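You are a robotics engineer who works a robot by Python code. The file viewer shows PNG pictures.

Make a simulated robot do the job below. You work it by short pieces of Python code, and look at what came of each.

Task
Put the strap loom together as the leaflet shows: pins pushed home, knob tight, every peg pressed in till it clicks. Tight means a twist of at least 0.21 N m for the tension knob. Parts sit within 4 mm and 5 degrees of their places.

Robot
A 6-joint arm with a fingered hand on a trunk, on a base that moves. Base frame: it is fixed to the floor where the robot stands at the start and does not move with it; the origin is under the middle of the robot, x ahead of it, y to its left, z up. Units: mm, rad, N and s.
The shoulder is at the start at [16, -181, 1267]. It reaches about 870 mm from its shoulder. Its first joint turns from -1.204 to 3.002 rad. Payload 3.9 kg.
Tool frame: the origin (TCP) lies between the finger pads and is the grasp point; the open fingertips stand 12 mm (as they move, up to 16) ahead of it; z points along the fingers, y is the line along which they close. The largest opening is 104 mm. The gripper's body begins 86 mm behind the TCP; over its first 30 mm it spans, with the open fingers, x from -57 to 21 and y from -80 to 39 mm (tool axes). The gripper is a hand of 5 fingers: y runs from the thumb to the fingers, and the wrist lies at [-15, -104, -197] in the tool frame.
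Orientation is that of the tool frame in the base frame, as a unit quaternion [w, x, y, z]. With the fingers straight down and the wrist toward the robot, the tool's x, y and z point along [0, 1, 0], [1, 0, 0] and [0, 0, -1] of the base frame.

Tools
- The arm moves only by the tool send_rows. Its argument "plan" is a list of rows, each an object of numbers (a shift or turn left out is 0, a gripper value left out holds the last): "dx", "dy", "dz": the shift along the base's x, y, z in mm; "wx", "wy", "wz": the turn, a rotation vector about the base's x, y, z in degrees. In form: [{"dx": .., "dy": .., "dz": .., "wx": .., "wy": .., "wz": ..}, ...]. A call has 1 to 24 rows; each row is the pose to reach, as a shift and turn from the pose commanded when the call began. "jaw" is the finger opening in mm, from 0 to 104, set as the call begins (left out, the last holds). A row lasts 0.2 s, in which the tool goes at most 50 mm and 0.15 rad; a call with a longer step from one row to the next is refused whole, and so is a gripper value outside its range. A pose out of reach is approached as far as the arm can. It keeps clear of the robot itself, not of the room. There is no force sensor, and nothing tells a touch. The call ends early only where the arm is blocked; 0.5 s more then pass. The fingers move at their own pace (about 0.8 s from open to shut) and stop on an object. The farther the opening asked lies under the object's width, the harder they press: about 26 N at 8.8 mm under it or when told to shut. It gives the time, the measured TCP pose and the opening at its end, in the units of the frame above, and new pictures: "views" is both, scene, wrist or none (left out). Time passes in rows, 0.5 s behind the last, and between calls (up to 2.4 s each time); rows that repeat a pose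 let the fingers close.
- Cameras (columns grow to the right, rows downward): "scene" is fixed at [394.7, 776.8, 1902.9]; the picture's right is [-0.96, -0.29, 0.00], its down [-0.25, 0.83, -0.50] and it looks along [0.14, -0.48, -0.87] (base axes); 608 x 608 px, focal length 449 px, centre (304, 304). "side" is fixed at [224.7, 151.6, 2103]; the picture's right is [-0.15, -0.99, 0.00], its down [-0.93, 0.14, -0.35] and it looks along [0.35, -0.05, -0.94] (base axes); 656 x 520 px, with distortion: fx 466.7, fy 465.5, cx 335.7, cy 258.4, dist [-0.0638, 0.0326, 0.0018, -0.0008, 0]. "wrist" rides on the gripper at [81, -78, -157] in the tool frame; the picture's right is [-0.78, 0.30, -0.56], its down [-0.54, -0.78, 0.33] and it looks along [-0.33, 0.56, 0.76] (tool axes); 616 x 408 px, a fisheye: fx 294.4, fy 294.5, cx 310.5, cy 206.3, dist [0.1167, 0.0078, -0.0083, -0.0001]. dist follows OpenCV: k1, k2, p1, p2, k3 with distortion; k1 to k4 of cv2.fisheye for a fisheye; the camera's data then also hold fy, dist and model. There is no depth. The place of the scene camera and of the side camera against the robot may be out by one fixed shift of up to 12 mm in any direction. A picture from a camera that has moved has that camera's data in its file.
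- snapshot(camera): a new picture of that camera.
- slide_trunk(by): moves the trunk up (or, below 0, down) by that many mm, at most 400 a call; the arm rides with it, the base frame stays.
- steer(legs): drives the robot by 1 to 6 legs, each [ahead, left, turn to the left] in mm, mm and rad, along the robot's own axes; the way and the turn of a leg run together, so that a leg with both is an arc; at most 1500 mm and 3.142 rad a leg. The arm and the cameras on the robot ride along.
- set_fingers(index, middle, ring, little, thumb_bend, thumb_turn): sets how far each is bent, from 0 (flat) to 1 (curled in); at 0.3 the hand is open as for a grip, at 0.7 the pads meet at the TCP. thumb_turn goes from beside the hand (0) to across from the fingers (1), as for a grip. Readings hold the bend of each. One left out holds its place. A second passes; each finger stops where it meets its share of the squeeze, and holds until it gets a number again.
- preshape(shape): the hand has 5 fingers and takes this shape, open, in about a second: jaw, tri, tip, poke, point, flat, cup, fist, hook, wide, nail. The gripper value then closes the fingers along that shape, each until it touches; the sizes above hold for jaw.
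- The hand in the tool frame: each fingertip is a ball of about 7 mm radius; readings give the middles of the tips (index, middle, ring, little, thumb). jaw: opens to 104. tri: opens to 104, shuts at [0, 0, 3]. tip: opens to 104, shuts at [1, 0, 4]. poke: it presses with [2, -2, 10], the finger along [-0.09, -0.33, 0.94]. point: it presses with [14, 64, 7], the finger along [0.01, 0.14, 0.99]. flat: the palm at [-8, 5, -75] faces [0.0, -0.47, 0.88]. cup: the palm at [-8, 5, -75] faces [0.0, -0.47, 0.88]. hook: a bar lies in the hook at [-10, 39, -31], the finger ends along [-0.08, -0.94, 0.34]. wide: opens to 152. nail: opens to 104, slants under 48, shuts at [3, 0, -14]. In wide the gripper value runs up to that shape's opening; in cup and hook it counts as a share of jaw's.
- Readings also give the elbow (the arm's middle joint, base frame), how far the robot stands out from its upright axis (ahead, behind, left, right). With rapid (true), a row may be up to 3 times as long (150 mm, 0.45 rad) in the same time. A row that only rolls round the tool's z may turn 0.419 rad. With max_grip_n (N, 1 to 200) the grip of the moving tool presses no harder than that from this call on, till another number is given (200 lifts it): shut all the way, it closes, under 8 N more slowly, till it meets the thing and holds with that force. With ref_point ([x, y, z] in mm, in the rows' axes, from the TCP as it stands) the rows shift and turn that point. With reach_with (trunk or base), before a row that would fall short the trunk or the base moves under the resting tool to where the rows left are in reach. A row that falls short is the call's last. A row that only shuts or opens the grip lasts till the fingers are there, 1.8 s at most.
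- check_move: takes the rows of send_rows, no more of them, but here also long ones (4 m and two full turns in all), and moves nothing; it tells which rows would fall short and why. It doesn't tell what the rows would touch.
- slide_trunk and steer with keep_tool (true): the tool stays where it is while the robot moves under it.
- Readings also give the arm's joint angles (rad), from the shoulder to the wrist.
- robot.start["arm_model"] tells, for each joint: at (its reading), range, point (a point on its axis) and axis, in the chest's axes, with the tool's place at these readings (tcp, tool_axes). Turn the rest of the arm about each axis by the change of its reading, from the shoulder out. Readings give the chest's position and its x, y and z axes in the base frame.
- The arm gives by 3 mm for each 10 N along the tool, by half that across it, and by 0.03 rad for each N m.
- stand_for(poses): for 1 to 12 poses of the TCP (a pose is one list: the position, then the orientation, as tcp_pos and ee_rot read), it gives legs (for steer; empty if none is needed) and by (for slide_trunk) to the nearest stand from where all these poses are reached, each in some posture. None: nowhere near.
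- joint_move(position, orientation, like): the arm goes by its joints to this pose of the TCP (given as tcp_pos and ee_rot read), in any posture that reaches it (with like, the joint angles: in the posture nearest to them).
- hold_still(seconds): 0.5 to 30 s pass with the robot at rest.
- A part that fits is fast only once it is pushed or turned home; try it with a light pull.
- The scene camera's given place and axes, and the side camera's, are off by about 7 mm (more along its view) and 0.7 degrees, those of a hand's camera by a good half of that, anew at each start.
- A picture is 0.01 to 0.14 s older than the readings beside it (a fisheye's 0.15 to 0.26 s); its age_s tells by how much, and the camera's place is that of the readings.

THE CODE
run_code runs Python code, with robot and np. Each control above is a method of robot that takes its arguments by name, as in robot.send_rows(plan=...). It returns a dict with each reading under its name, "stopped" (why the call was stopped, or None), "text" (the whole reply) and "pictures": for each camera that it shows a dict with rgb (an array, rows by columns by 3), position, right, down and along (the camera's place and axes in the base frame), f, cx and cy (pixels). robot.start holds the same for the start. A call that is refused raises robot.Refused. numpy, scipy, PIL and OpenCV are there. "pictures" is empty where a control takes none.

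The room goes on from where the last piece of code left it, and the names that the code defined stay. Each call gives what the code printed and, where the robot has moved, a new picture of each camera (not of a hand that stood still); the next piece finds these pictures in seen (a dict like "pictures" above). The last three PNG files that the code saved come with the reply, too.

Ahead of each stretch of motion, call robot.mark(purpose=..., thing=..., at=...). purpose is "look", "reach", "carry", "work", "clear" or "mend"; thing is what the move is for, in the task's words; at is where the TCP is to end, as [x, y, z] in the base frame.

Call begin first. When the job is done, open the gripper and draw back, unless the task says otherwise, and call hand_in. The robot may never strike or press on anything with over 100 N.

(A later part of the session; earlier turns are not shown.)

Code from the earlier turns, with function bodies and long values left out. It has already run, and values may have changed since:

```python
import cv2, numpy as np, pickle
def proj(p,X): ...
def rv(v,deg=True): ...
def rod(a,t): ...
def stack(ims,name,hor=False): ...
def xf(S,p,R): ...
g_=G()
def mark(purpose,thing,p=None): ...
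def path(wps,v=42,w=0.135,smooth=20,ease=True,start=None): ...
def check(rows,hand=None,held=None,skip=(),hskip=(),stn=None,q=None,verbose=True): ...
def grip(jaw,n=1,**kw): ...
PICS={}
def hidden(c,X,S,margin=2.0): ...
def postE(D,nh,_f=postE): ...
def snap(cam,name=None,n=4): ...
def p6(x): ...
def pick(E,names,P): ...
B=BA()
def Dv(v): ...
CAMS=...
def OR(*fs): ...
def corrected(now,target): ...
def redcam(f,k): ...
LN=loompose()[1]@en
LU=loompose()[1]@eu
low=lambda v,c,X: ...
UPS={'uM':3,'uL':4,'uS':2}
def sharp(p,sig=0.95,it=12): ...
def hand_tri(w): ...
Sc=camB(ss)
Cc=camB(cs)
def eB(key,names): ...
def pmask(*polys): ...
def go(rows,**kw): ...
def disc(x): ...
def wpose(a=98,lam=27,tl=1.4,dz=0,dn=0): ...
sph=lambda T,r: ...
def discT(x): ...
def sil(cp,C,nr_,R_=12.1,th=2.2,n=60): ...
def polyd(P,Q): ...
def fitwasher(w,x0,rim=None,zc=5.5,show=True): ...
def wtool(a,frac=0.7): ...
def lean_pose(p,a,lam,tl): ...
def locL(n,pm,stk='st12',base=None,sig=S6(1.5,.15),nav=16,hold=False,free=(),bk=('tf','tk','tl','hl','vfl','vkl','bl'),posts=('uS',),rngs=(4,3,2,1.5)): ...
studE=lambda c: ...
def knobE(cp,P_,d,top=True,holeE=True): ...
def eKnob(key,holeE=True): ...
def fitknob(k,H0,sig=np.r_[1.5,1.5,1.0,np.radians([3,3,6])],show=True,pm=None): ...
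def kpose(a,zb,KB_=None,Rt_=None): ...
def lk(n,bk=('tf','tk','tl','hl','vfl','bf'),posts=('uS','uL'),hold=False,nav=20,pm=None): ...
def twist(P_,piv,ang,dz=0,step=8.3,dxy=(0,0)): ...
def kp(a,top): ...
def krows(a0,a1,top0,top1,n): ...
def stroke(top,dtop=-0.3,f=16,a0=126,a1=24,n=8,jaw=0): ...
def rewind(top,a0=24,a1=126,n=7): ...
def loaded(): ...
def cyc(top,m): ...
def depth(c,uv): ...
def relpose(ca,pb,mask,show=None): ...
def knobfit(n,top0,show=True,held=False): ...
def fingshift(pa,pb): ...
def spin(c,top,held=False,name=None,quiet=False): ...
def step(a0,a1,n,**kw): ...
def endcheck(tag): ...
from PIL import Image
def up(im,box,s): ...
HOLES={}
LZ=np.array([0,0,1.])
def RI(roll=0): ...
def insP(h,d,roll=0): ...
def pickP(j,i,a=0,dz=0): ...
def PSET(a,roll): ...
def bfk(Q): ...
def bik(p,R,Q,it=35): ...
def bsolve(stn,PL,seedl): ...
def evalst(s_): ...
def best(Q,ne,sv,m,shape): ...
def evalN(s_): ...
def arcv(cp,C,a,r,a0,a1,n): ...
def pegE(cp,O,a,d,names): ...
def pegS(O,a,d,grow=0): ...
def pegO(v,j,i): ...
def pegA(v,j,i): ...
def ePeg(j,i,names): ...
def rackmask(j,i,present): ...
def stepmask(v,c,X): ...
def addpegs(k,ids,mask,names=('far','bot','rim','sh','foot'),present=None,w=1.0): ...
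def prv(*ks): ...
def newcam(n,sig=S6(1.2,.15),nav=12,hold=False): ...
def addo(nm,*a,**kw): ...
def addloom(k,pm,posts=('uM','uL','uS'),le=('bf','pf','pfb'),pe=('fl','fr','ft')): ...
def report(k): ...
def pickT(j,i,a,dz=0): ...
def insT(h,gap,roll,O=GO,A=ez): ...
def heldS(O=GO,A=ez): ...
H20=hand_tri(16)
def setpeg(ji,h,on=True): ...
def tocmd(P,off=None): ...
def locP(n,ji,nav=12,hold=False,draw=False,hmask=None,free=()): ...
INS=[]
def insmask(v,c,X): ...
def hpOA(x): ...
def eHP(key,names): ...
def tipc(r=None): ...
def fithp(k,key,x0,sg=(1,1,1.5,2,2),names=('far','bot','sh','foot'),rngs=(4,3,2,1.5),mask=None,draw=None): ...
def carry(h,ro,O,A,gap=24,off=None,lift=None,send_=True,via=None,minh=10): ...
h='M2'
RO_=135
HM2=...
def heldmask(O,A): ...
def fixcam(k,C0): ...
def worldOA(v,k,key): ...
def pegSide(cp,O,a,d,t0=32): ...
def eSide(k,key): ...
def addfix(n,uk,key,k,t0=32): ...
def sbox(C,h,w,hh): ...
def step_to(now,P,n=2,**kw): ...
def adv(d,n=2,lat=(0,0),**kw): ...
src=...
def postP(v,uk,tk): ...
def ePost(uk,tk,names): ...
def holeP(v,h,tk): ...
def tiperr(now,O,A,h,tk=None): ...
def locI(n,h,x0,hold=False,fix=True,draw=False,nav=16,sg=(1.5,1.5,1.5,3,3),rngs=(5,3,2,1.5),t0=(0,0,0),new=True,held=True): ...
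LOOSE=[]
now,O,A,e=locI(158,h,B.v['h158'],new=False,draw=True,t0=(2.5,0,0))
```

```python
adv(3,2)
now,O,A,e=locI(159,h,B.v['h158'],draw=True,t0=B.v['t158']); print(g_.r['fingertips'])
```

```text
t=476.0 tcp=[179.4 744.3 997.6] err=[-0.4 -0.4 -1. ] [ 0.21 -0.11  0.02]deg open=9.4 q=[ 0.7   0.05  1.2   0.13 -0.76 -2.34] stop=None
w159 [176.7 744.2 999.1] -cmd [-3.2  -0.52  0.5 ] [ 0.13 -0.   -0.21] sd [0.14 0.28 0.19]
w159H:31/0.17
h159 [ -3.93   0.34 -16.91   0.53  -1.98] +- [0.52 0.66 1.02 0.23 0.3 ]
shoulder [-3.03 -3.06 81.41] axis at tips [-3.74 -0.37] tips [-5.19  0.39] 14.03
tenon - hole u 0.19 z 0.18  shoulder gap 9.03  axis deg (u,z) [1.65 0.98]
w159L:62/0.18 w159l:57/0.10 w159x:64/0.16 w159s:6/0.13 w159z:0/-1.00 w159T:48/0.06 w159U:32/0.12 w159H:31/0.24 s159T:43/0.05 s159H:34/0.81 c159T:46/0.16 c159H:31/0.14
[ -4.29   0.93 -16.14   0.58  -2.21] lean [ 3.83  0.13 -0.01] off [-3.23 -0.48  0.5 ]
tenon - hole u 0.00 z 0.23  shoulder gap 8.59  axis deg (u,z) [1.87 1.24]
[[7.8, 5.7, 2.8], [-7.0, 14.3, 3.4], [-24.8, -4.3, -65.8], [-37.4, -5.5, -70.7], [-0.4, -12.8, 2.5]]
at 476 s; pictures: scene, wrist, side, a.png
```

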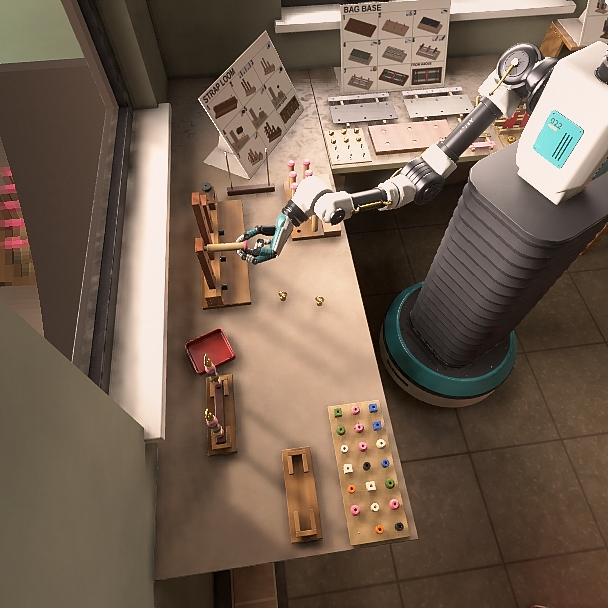

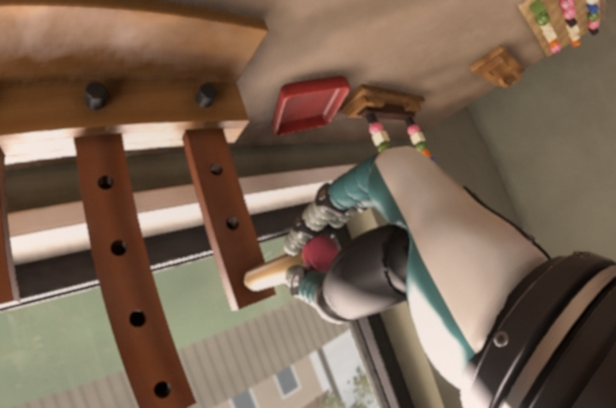

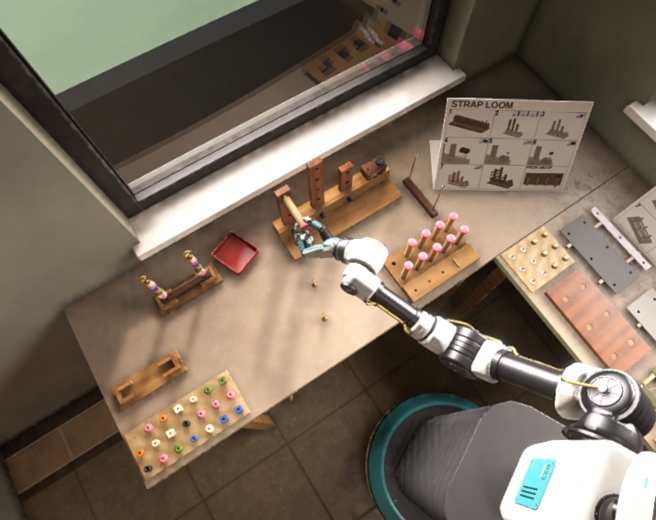

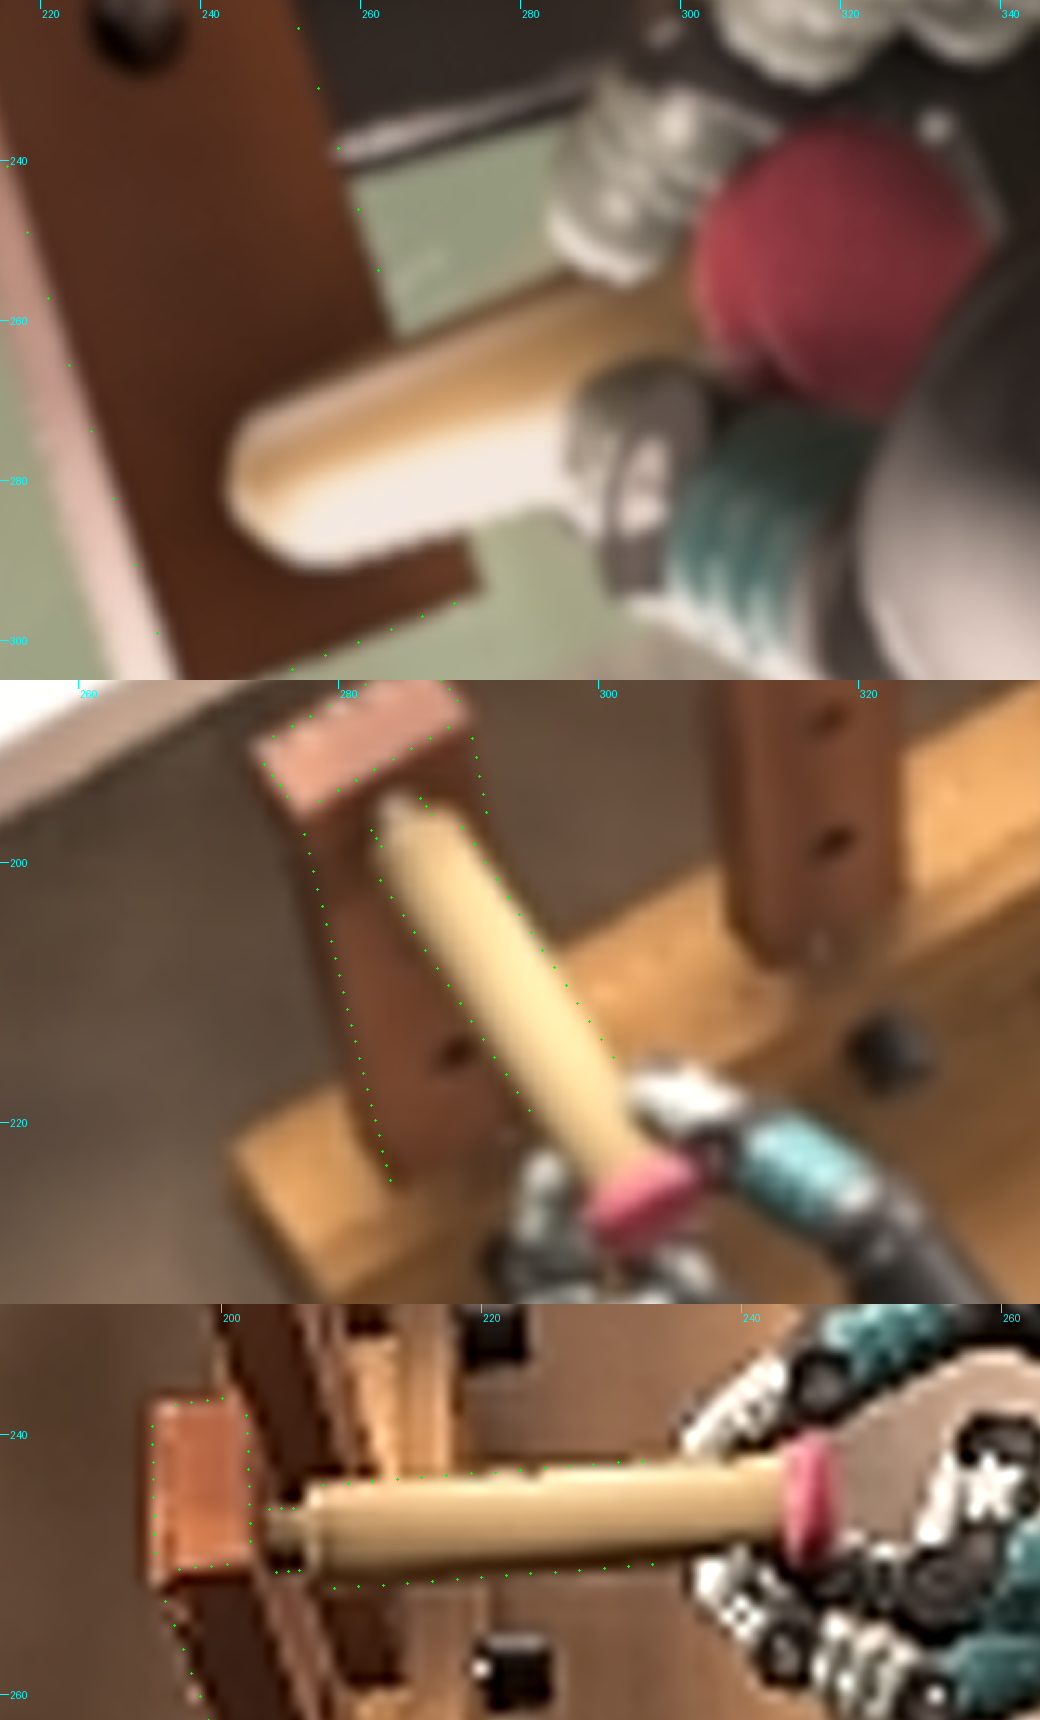

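```python
adv(3,2,lat=(2.6,1.7))
now,O,A,e=locI(160,h,B.v['h159'],draw=True,t0=B.v['t159']); print(g_.r['fingertips'])
```

```text
t=476.8 tcp=[181.5 747.4 998.6] err=[-1.  -0.4 -1.7] [ 0.08 -0.19  0.07]deg open=9.8 q=[ 0.71  0.06  1.18  0.15 -0.76 -2.34] stop=None
w160 [179.2 746.8 999.7] -cmd [-3.27 -0.89 -0.67] [ 0.05  0.02 -0.13] sd [0.15 0.28 0.2 ]
w160H:24/0.12
h160 [ -4.99   0.27 -16.06   0.19  -0.65] +- [0.58 0.69 1.18 0.24 0.31]
shoulder [-4.66 -0.85 82.32] axis at tips [-4.92  0.04] tips [-6.06  0.33] 13.99
tenon - hole u -0.27 z 0.08  shoulder gap 5.97  axis deg (u,z) [0.39 0.35]
w160L:52/0.24 w160l:57/0.12 w160x:62/0.18 w160s:8/0.25 w160z:0/-1.00 w160T:48/0.11 w160U:32/0.11 w160H:24/0.11 s160T:43/0.05 s160H:33/0.92 c160T:46/0.18 c160H:30/0.13
[ -4.91   0.28 -16.24   0.2   -0.74] lean [4.06 0.13 0.02] off [-3.27 -0.9  -0.67]
tenon - hole u -0.05 z 0.12  shoulder gap 6.29  axis deg (u,z) [0.46 0.46]
[[7.3, 4.5, 1.6], [-7.9, 14.2, 4.1], [-24.8, -4.3, -65.8], [-37.4, -5.5, -70.7], [-1.5, -12.9, 2.1]]
at 477 s; pictures: scene, wrist, side, a.png
```

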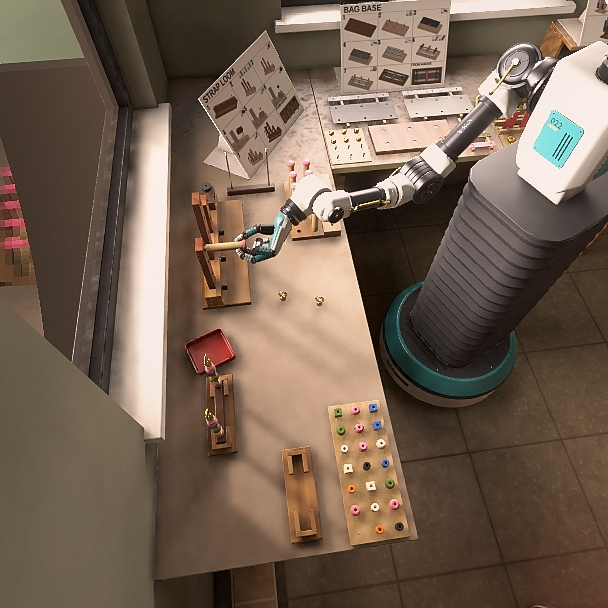

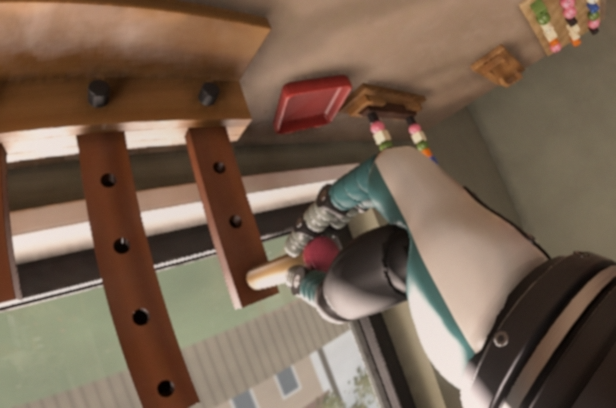

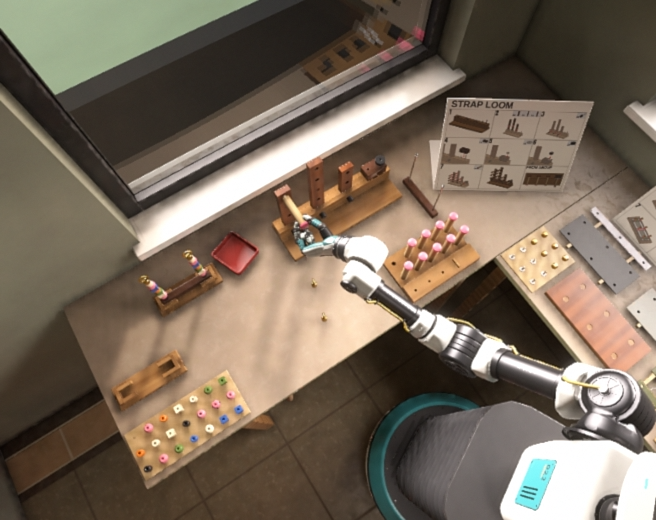

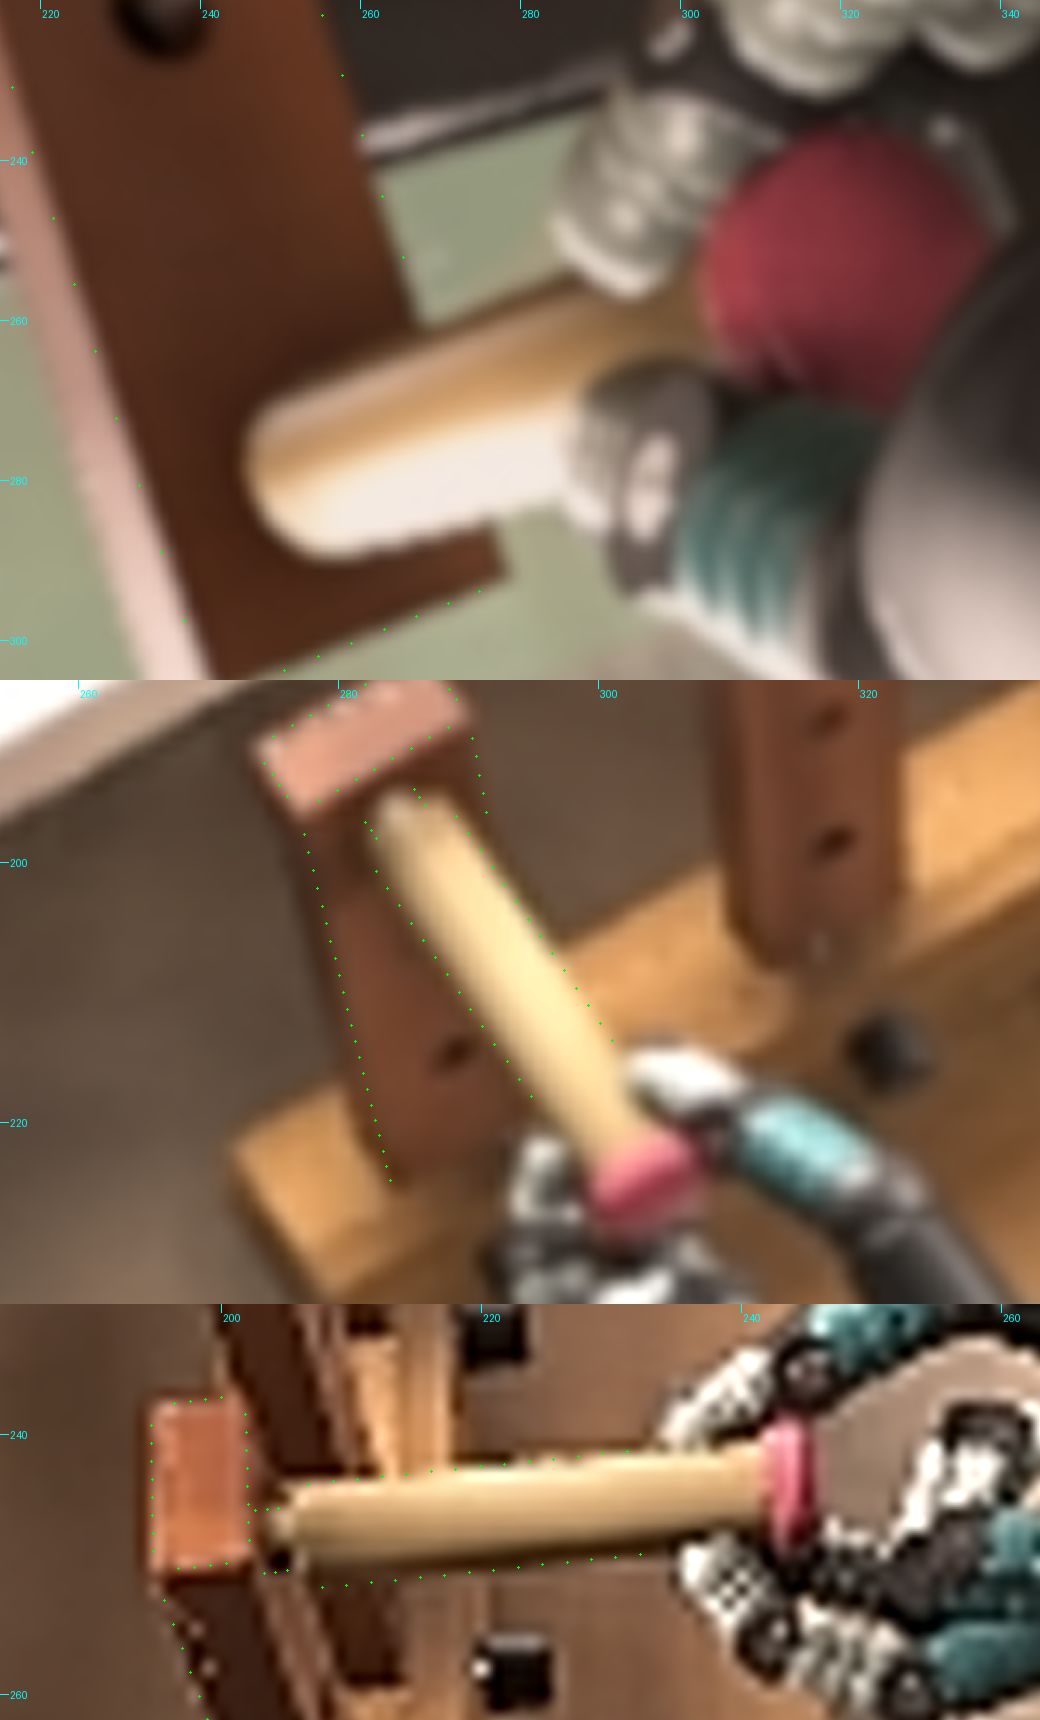

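```python
adv(6,3,lat=(0.6,0.5))
now,O,A,e=locI(161,h,B.v['h160'],draw=True,t0=B.v['t160']); print(g_.r['fingertips'])
```

```text
t=477.5 tcp=[181.8 750.7 999.2] err=[-1.2 -3.  -1.6] [-0.31  0.08  0.06]deg open=10.2 q=[ 0.72  0.06  1.16  0.16 -0.76 -2.35] stop=None
w161 [179.5 749.2 999.6] -cmd [-3.45 -4.54 -1.25] [-0.37  0.01 -0.08] sd [0.15 0.28 0.19]
w161H:28/0.16
h161 [ -5.23   0.13 -16.73  -0.02  -0.82] +- [0.54 0.69 1.07 0.23 0.31]
shoulder [-5.26 -1.28 81.65] axis at tips [-5.23 -0.16] tips [-5.84  0.1 ] 14.6
tenon - hole u -0.19 z 0.15  shoulder gap 4.41  axis deg (u,z) [0.31 0.26]
w161L:50/0.17 w161l:57/0.09 w161x:62/0.11 w161s:8/0.27 w161z:0/-1.00 w161T:48/0.09 w161U:32/0.07 w161H:27/0.18 s161T:43/0.05 s161H:34/0.90 c161T:45/0.15 c161H:28/0.09
[ -5.1    0.01 -16.98   0.    -0.83] lean [4.36 0.18 0.  ] off [-3.45 -4.55 -1.25]
tenon - hole u 0.13 z 0.12  shoulder gap 4.90  axis deg (u,z) [0.33 0.33]
[[7.8, 5.3, 1.9], [-8.8, 14.4, 3.8], [-24.8, -4.3, -65.8], [-37.4, -5.5, -70.7], [-0.3, -13.4, 2.1]]
at 478 s; pictures: scene, wrist, side, a.png
```

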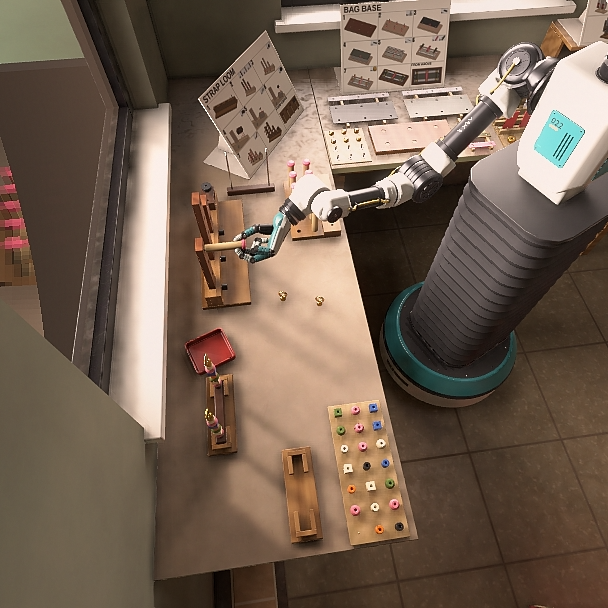

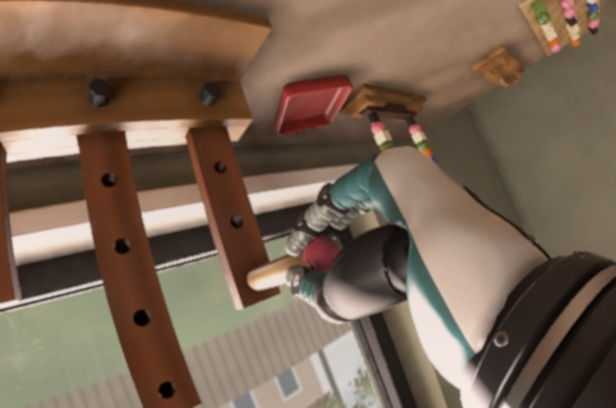

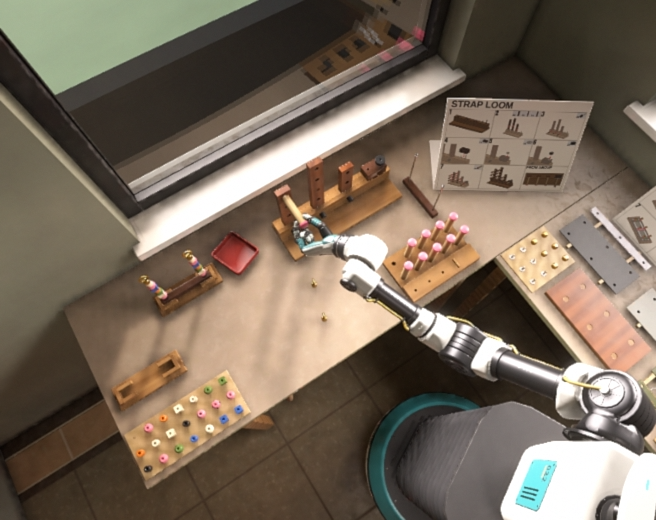

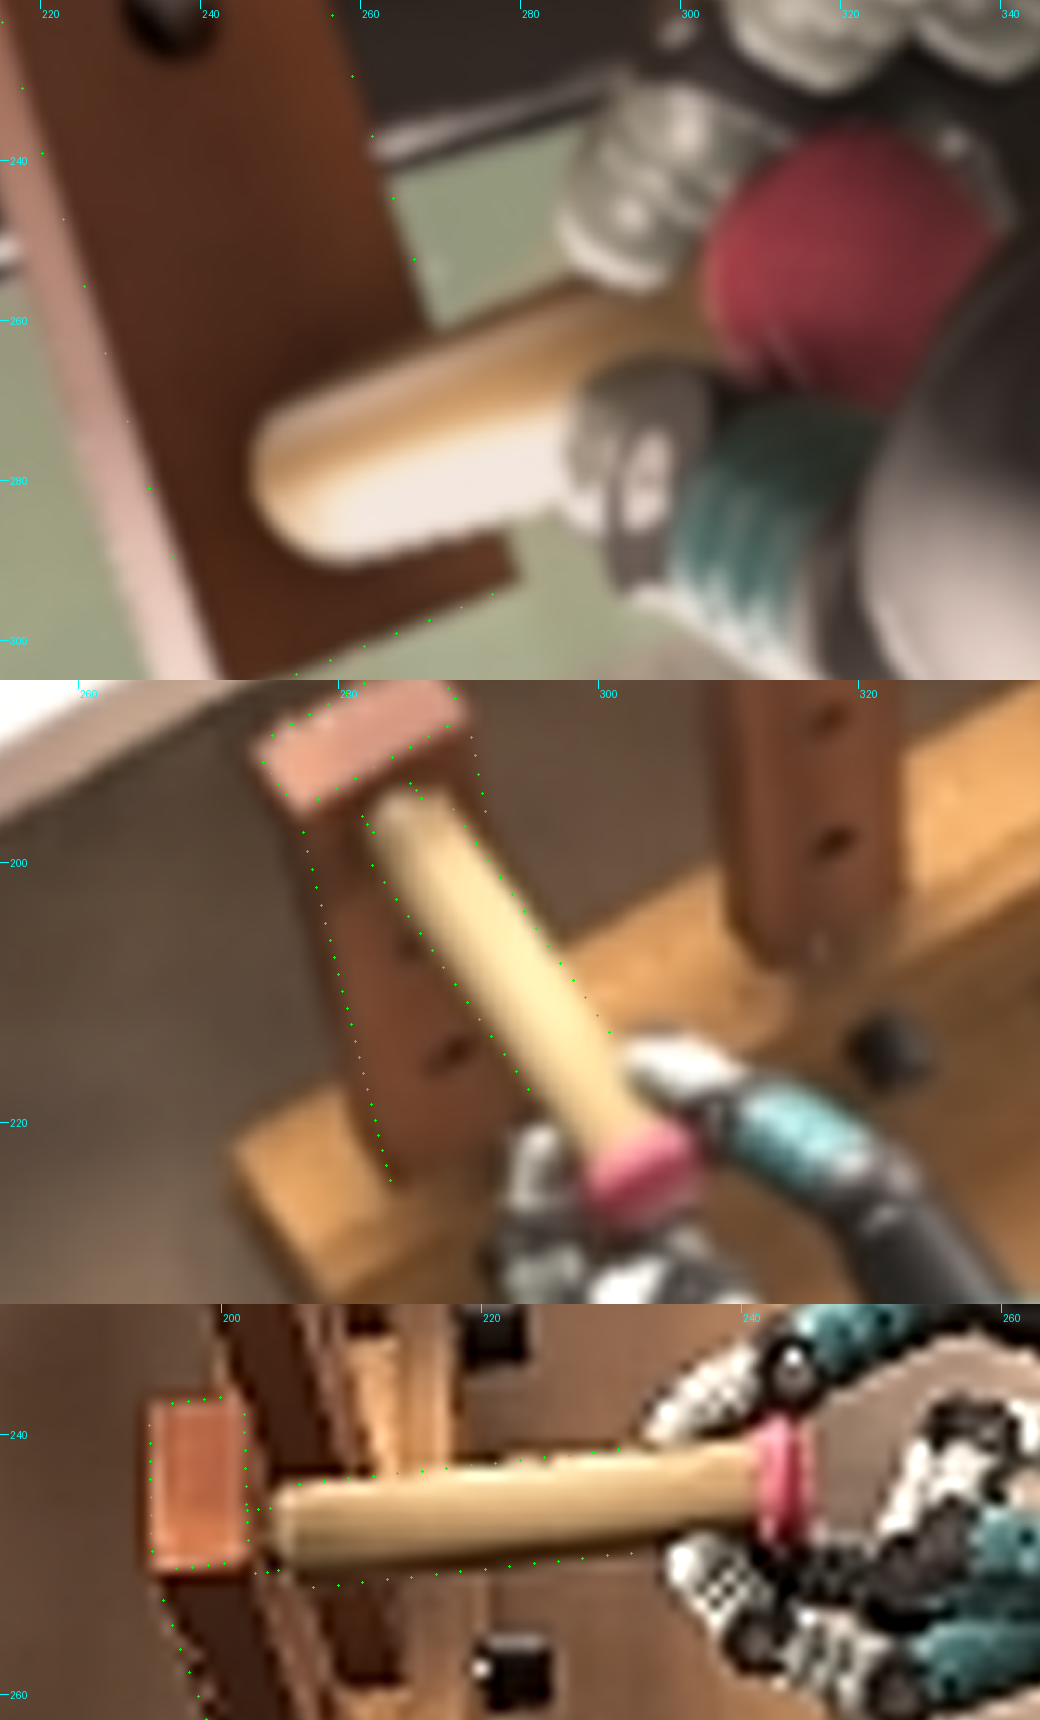

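```python
adv(5,3,lat=(0.3,0.4))
now,O,A,e=locI(162,h,B.v['h161'],draw=True,t0=B.v['t161'],sg=(1.5,1.5,3,3,3)); print(g_.r['fingertips'])
```

```text
t=478.4 tcp=[181.5 754.8 999.5] err=[-1.8 -3.9 -1.7] [-0.31  0.08  0.06]deg open=10.4 q=[ 0.74  0.07  1.14  0.17 -0.75 -2.35] stop=None
w162 [ 179.8  754.7 1000.4] -cmd [-3.47 -4.01 -0.88] [-0.32  0.09  0.01] sd [0.14 0.28 0.18]
w162H:28/0.21
h162 [ -4.71  -0.22 -16.27  -0.22   0.02] +- [0.66 0.85 1.35 0.24 0.35]
shoulder [-5.09 -0.19 82.12] axis at tips [-4.78 -0.22] tips [-4.82 -1.01] 14.12
tenon - hole u -0.65 z 0.18  shoulder gap -1.32  axis deg (u,z) [-0.51 -0.09]
w162L:42/0.19 w162l:56/0.08 w162x:62/0.14 w162s:5/0.39 w162z:0/-1.00 w162T:48/0.09 w162U:32/0.13 w162H:28/0.19 s162T:42/0.06 s162H:30/0.22 c162T:45/0.15 c162H:30/0.13
[ -4.32  -0.68 -17.08  -0.24   0.12] lean [4.3  0.22 0.06] off [-3.46 -4.05 -0.89]
tenon - hole u -0.18 z 0.13  shoulder gap -0.48  axis deg (u,z) [-0.6  -0.13]
[[7.8, 5.3, 1.9], [-8.9, 12.5, 3.4], [-24.8, -4.3, -65.8], [-37.4, -5.5, -70.7], [2.3, -13.2, 1.6]]
at 478 s; pictures: scene, wrist, side, a.png
```

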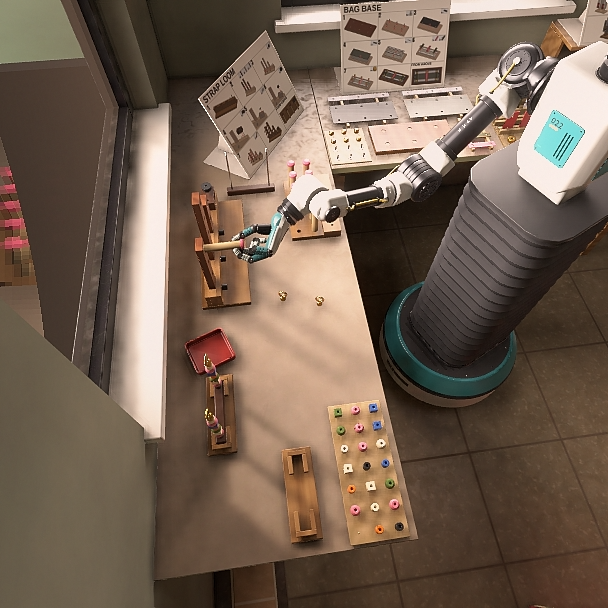

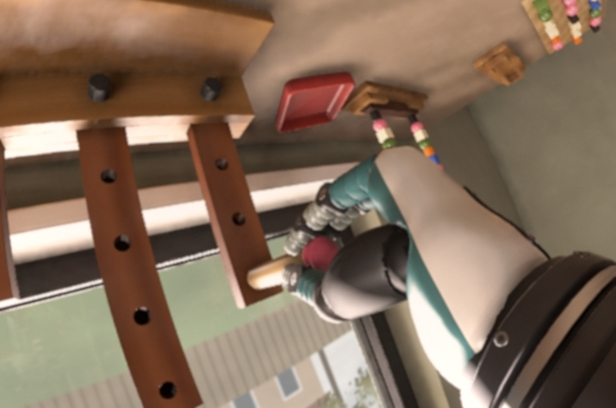

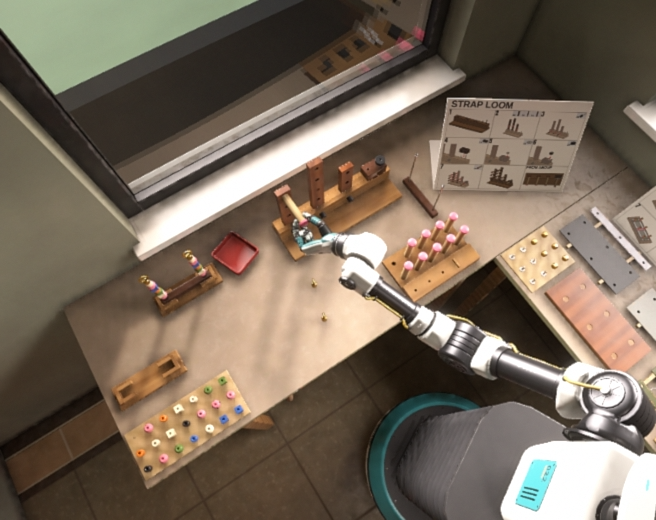

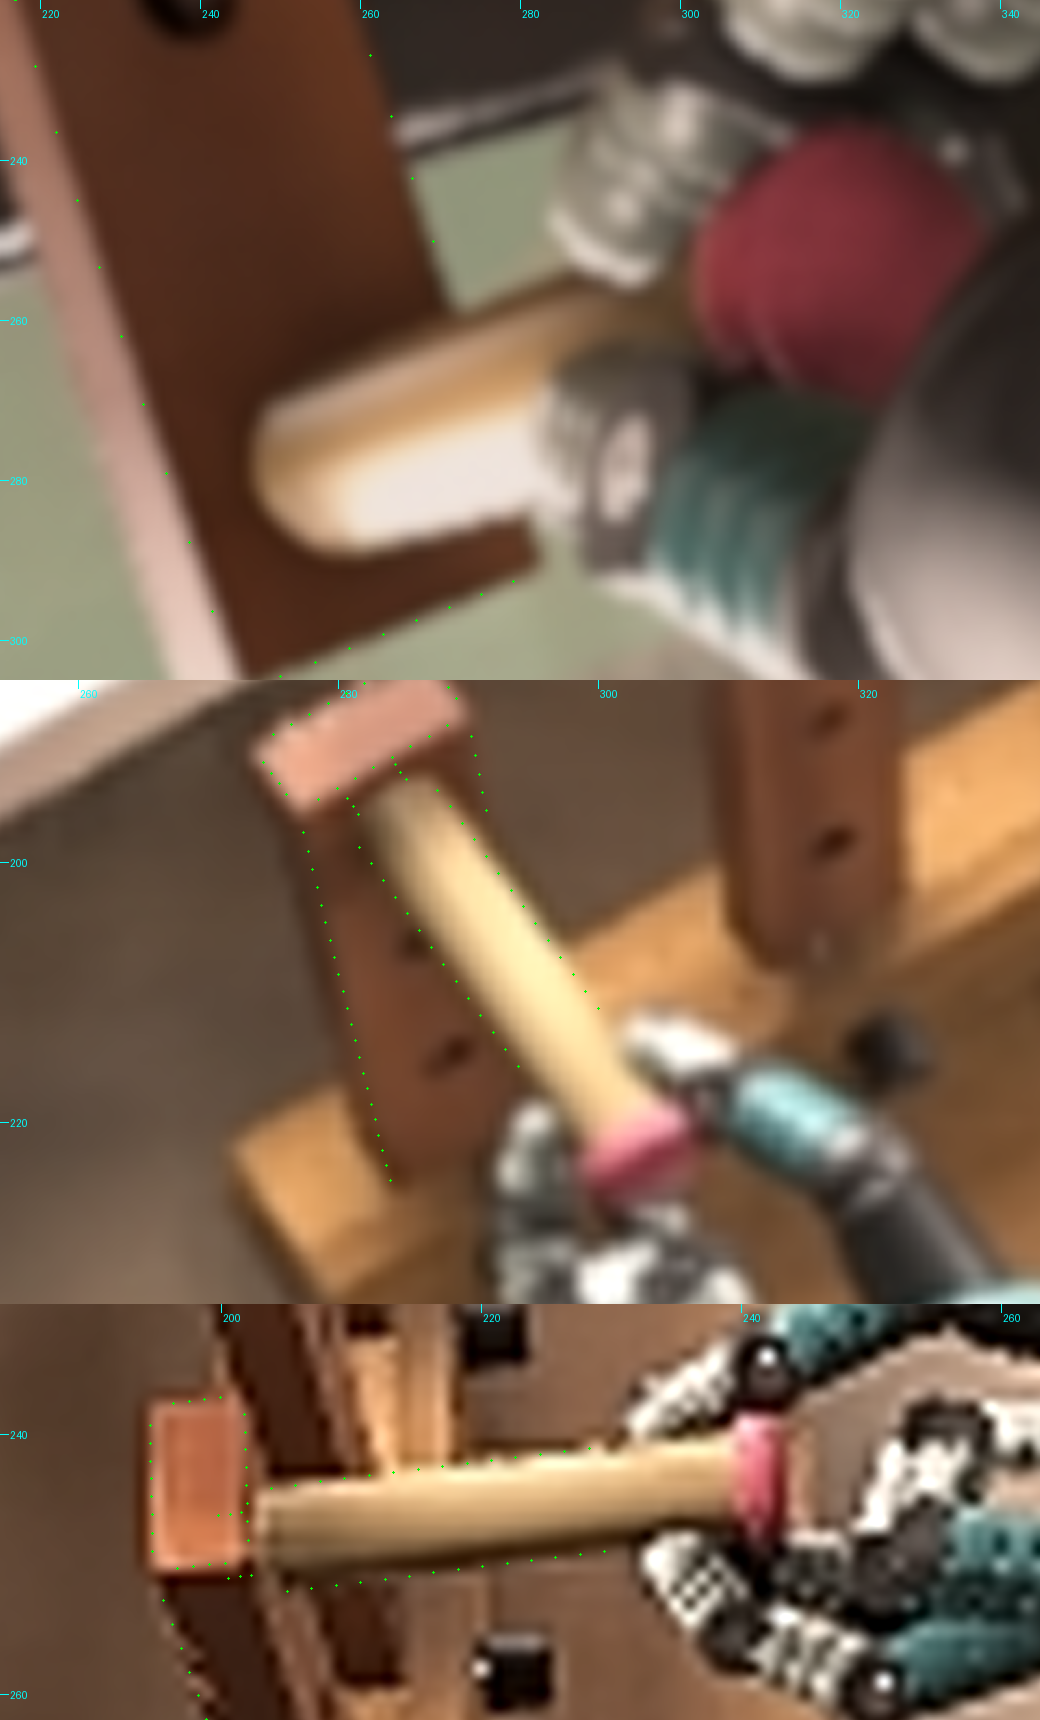

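```python
adv(-16.5,4,lat=(-0.3,-0.9))
now,O,A,e=locI(163,h,B.v['h162'],draw=True,t0=(-3.5,0,0),sg=(1.5,1.5,3,3,3)); print(g_.r['fingertips'])
```

```text
t=479.6 tcp=[ 181.2  746.  1000.1] err=[-1.9  3.7 -0.2] [-0.01 -0.03 -0.09]deg open=10.5 q=[ 0.7   0.06  1.21  0.14 -0.78 -2.34] stop=None
w163 [ 180.3  746.1 1001.4] -cmd [-2.86  3.9   1.02] [-0.04 -0.02 -0.23] sd [0.15 0.28 0.19]
w163H:26/0.15
h163 [ -5.53  -0.81 -18.29   1.65  -0.44] +- [0.68 0.91 1.34 0.28 0.39]
shoulder [-2.71 -1.55 80.06] axis at tips [-4.91 -0.97] tips [-5.44  0.57] 14.72
tenon - hole u 2.36 z 0.75  shoulder gap 6.29  axis deg (u,z) [ 1.37 -1.75]
w163L:53/0.23 w163l:58/0.14 w163x:61/0.18 w163s:12/0.44 w163z:0/-1.00 w163T:48/0.22 w163U:32/0.18 w163H:26/0.13 s163T:41/0.18 s163H:32/0.86 c163T:45/0.20 c163H:30/0.26
[ -6.59   0.03 -16.95   2.05  -0.68] lean [-2.29  2.02  0.03] off [-2.79  3.56  0.65]
tenon - hole u 0.63 z 0.81  shoulder gap 2.42  axis deg (u,z) [ 1.77 -2.67]
[[8.2, 6.1, 3.6], [-13.0, 13.2, 3.0], [-24.8, -4.3, -65.8], [-37.4, -5.5, -70.7], [3.4, -11.2, 2.1]]
at 480 s; pictures: scene, wrist, side, a.png
```

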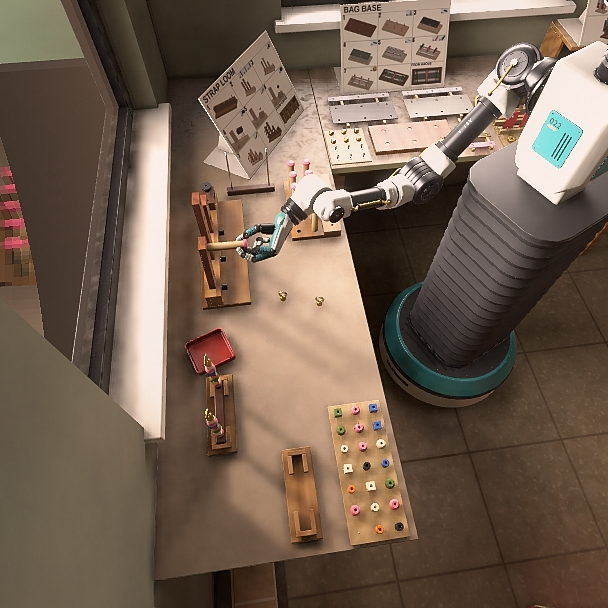

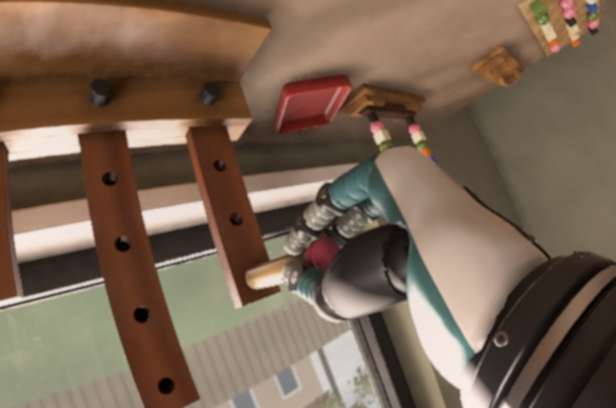

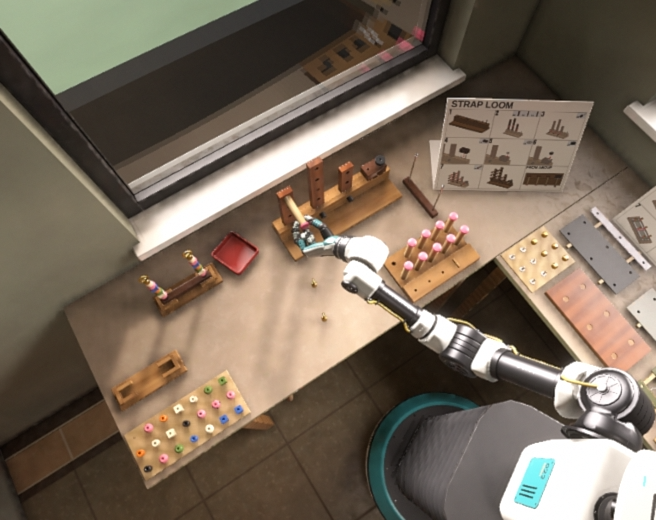

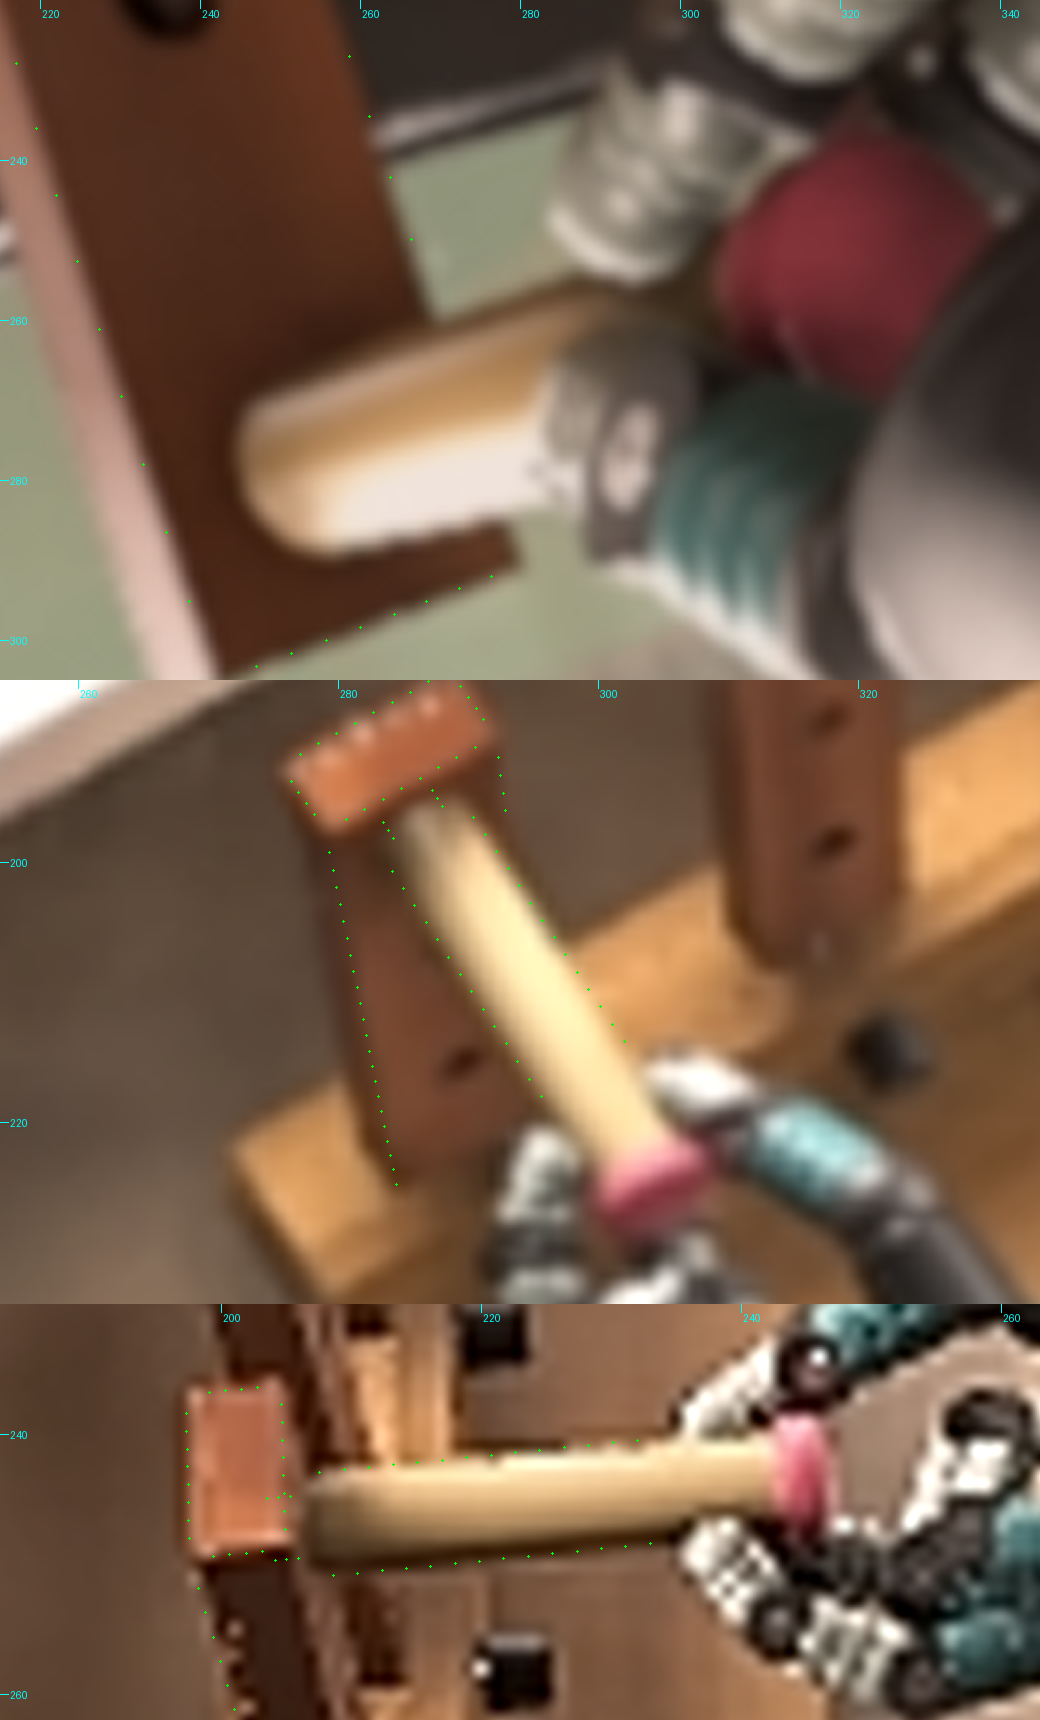

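```python
GO=np.array([-0.3,0.3,-16.])
OFFP=(np.array([-3.8,1.2,0.3]),rv(np.array([-0.1,-0.3,-0.3]))); OFFI=(np.array([-3.0,2.2,0.7]),rv(np.array([0.15,0.0,-0.2])))
H44=hand_tri(44)
def release_to(h,ji,a,name,send_=True,back=48,via=None,jaw=44):
    """let go of the seated peg, draw back and go down around the next one"""
    p,R=g_.cmd; setpeg((9,9),h)
    if h not in INS: INS.append(h)
    setpeg(ji,None)
    wp=[(p-LN*back,R)]+(via or [])+[tocmd(pickT(*ji,a,75),OFFP),tocmd(pickT(*ji,a,0),OFFP)]
    rows=path(wp,smooth=22,w=0.145,v=40); rows=rows[:-1]+[tocmd(pickT(*ji,a,6),OFFP),rows[-1]] if np.linalg.norm(rows[-2][0]-rows[-1][0])>16 else rows
    tr=[(p_+OFFP[0],R_) for p_,R_ in rows]; c=check(tr,H44); T=pickT(*ji,a)[0]
    print('start',[((p_-p)@np.array([LU,LN,LZ]).T).round(0).tolist() for p_,_ in rows[:3]],'end',[(p_-T).round(0).tolist() for p_,_ in tr[-4:-1]])
    ok=c['e']<1 and c['sv'].max()<-20 and c['marg']>0.08 and c['hand'][0]>2.5 and c['arm'][0]>25
    if not send_: return rows
    if not ok: raise RuntimeError('plan not sent')
    mark('clear',name[0],p-LN*back); grip(jaw); mark('reach',name[1],rows[-1][0]); go(rows); return rows
ji=(0,0); A0=140
rows=release_to('M2',ji,A0,('peg 1','peg 2'),send_=False)
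```

```text
rows=19 ikerr=0.0 marg=0.32 sv=-96..-59 dq=0.17 arm=(135.9, 'pgh02', 18) hand=(9.6, 'ihM2', 91, 0) held=(1000000000.0,) qend=[ 0.09  0.73  1.83  0.92 -1.2  -0.25]
start [[0.0, -23.0, -0.0], [9.0, -55.0, -2.0], [22.0, -68.0, -5.0]] end [[-1.0, 1.0, 58.0], [-0.0, 0.0, 19.0], [0.0, 0.0, 6.0]]
at 480 s; pictures: none, as the robot has not moved
```

```python
def letgo(h,name,back=42,jaw=44):
    p,R=g_.cmd; setpeg((9,9),h)
    if h not in INS: INS.append(h)
    mark('clear',name,p-LN*back); return go([(p,R),(p-LN*back*0.45,R),(p-LN*back,R)],jaw=jaw)
letgo('M2','peg 1')
k=newcam(164,nav=16); snap('side','s164',n=12); snap('scene','c164',n=12)
stack([Image.fromarray(up(sharp(PICS[k]),(180,110,400,330),5)),Image.fromarray(up(PICS['s164']['rgb'],sbox(Sc,h,42,24),13)),Image.fromarray(up(PICS['c164']['rgb'],sbox(Cc,h,42,16),13))],'a.png');
```

```text
t=481.6 tcp=[ 182.   699.9 1001.6] err=[-1.5 -0.4  1.3] [-0.1   0.03 -0.03]deg open=43.6 q=[ 0.56  0.02  1.44  0.08 -0.87 -2.3 ] stop=None
at 482 s; pictures: scene, wrist, side
```

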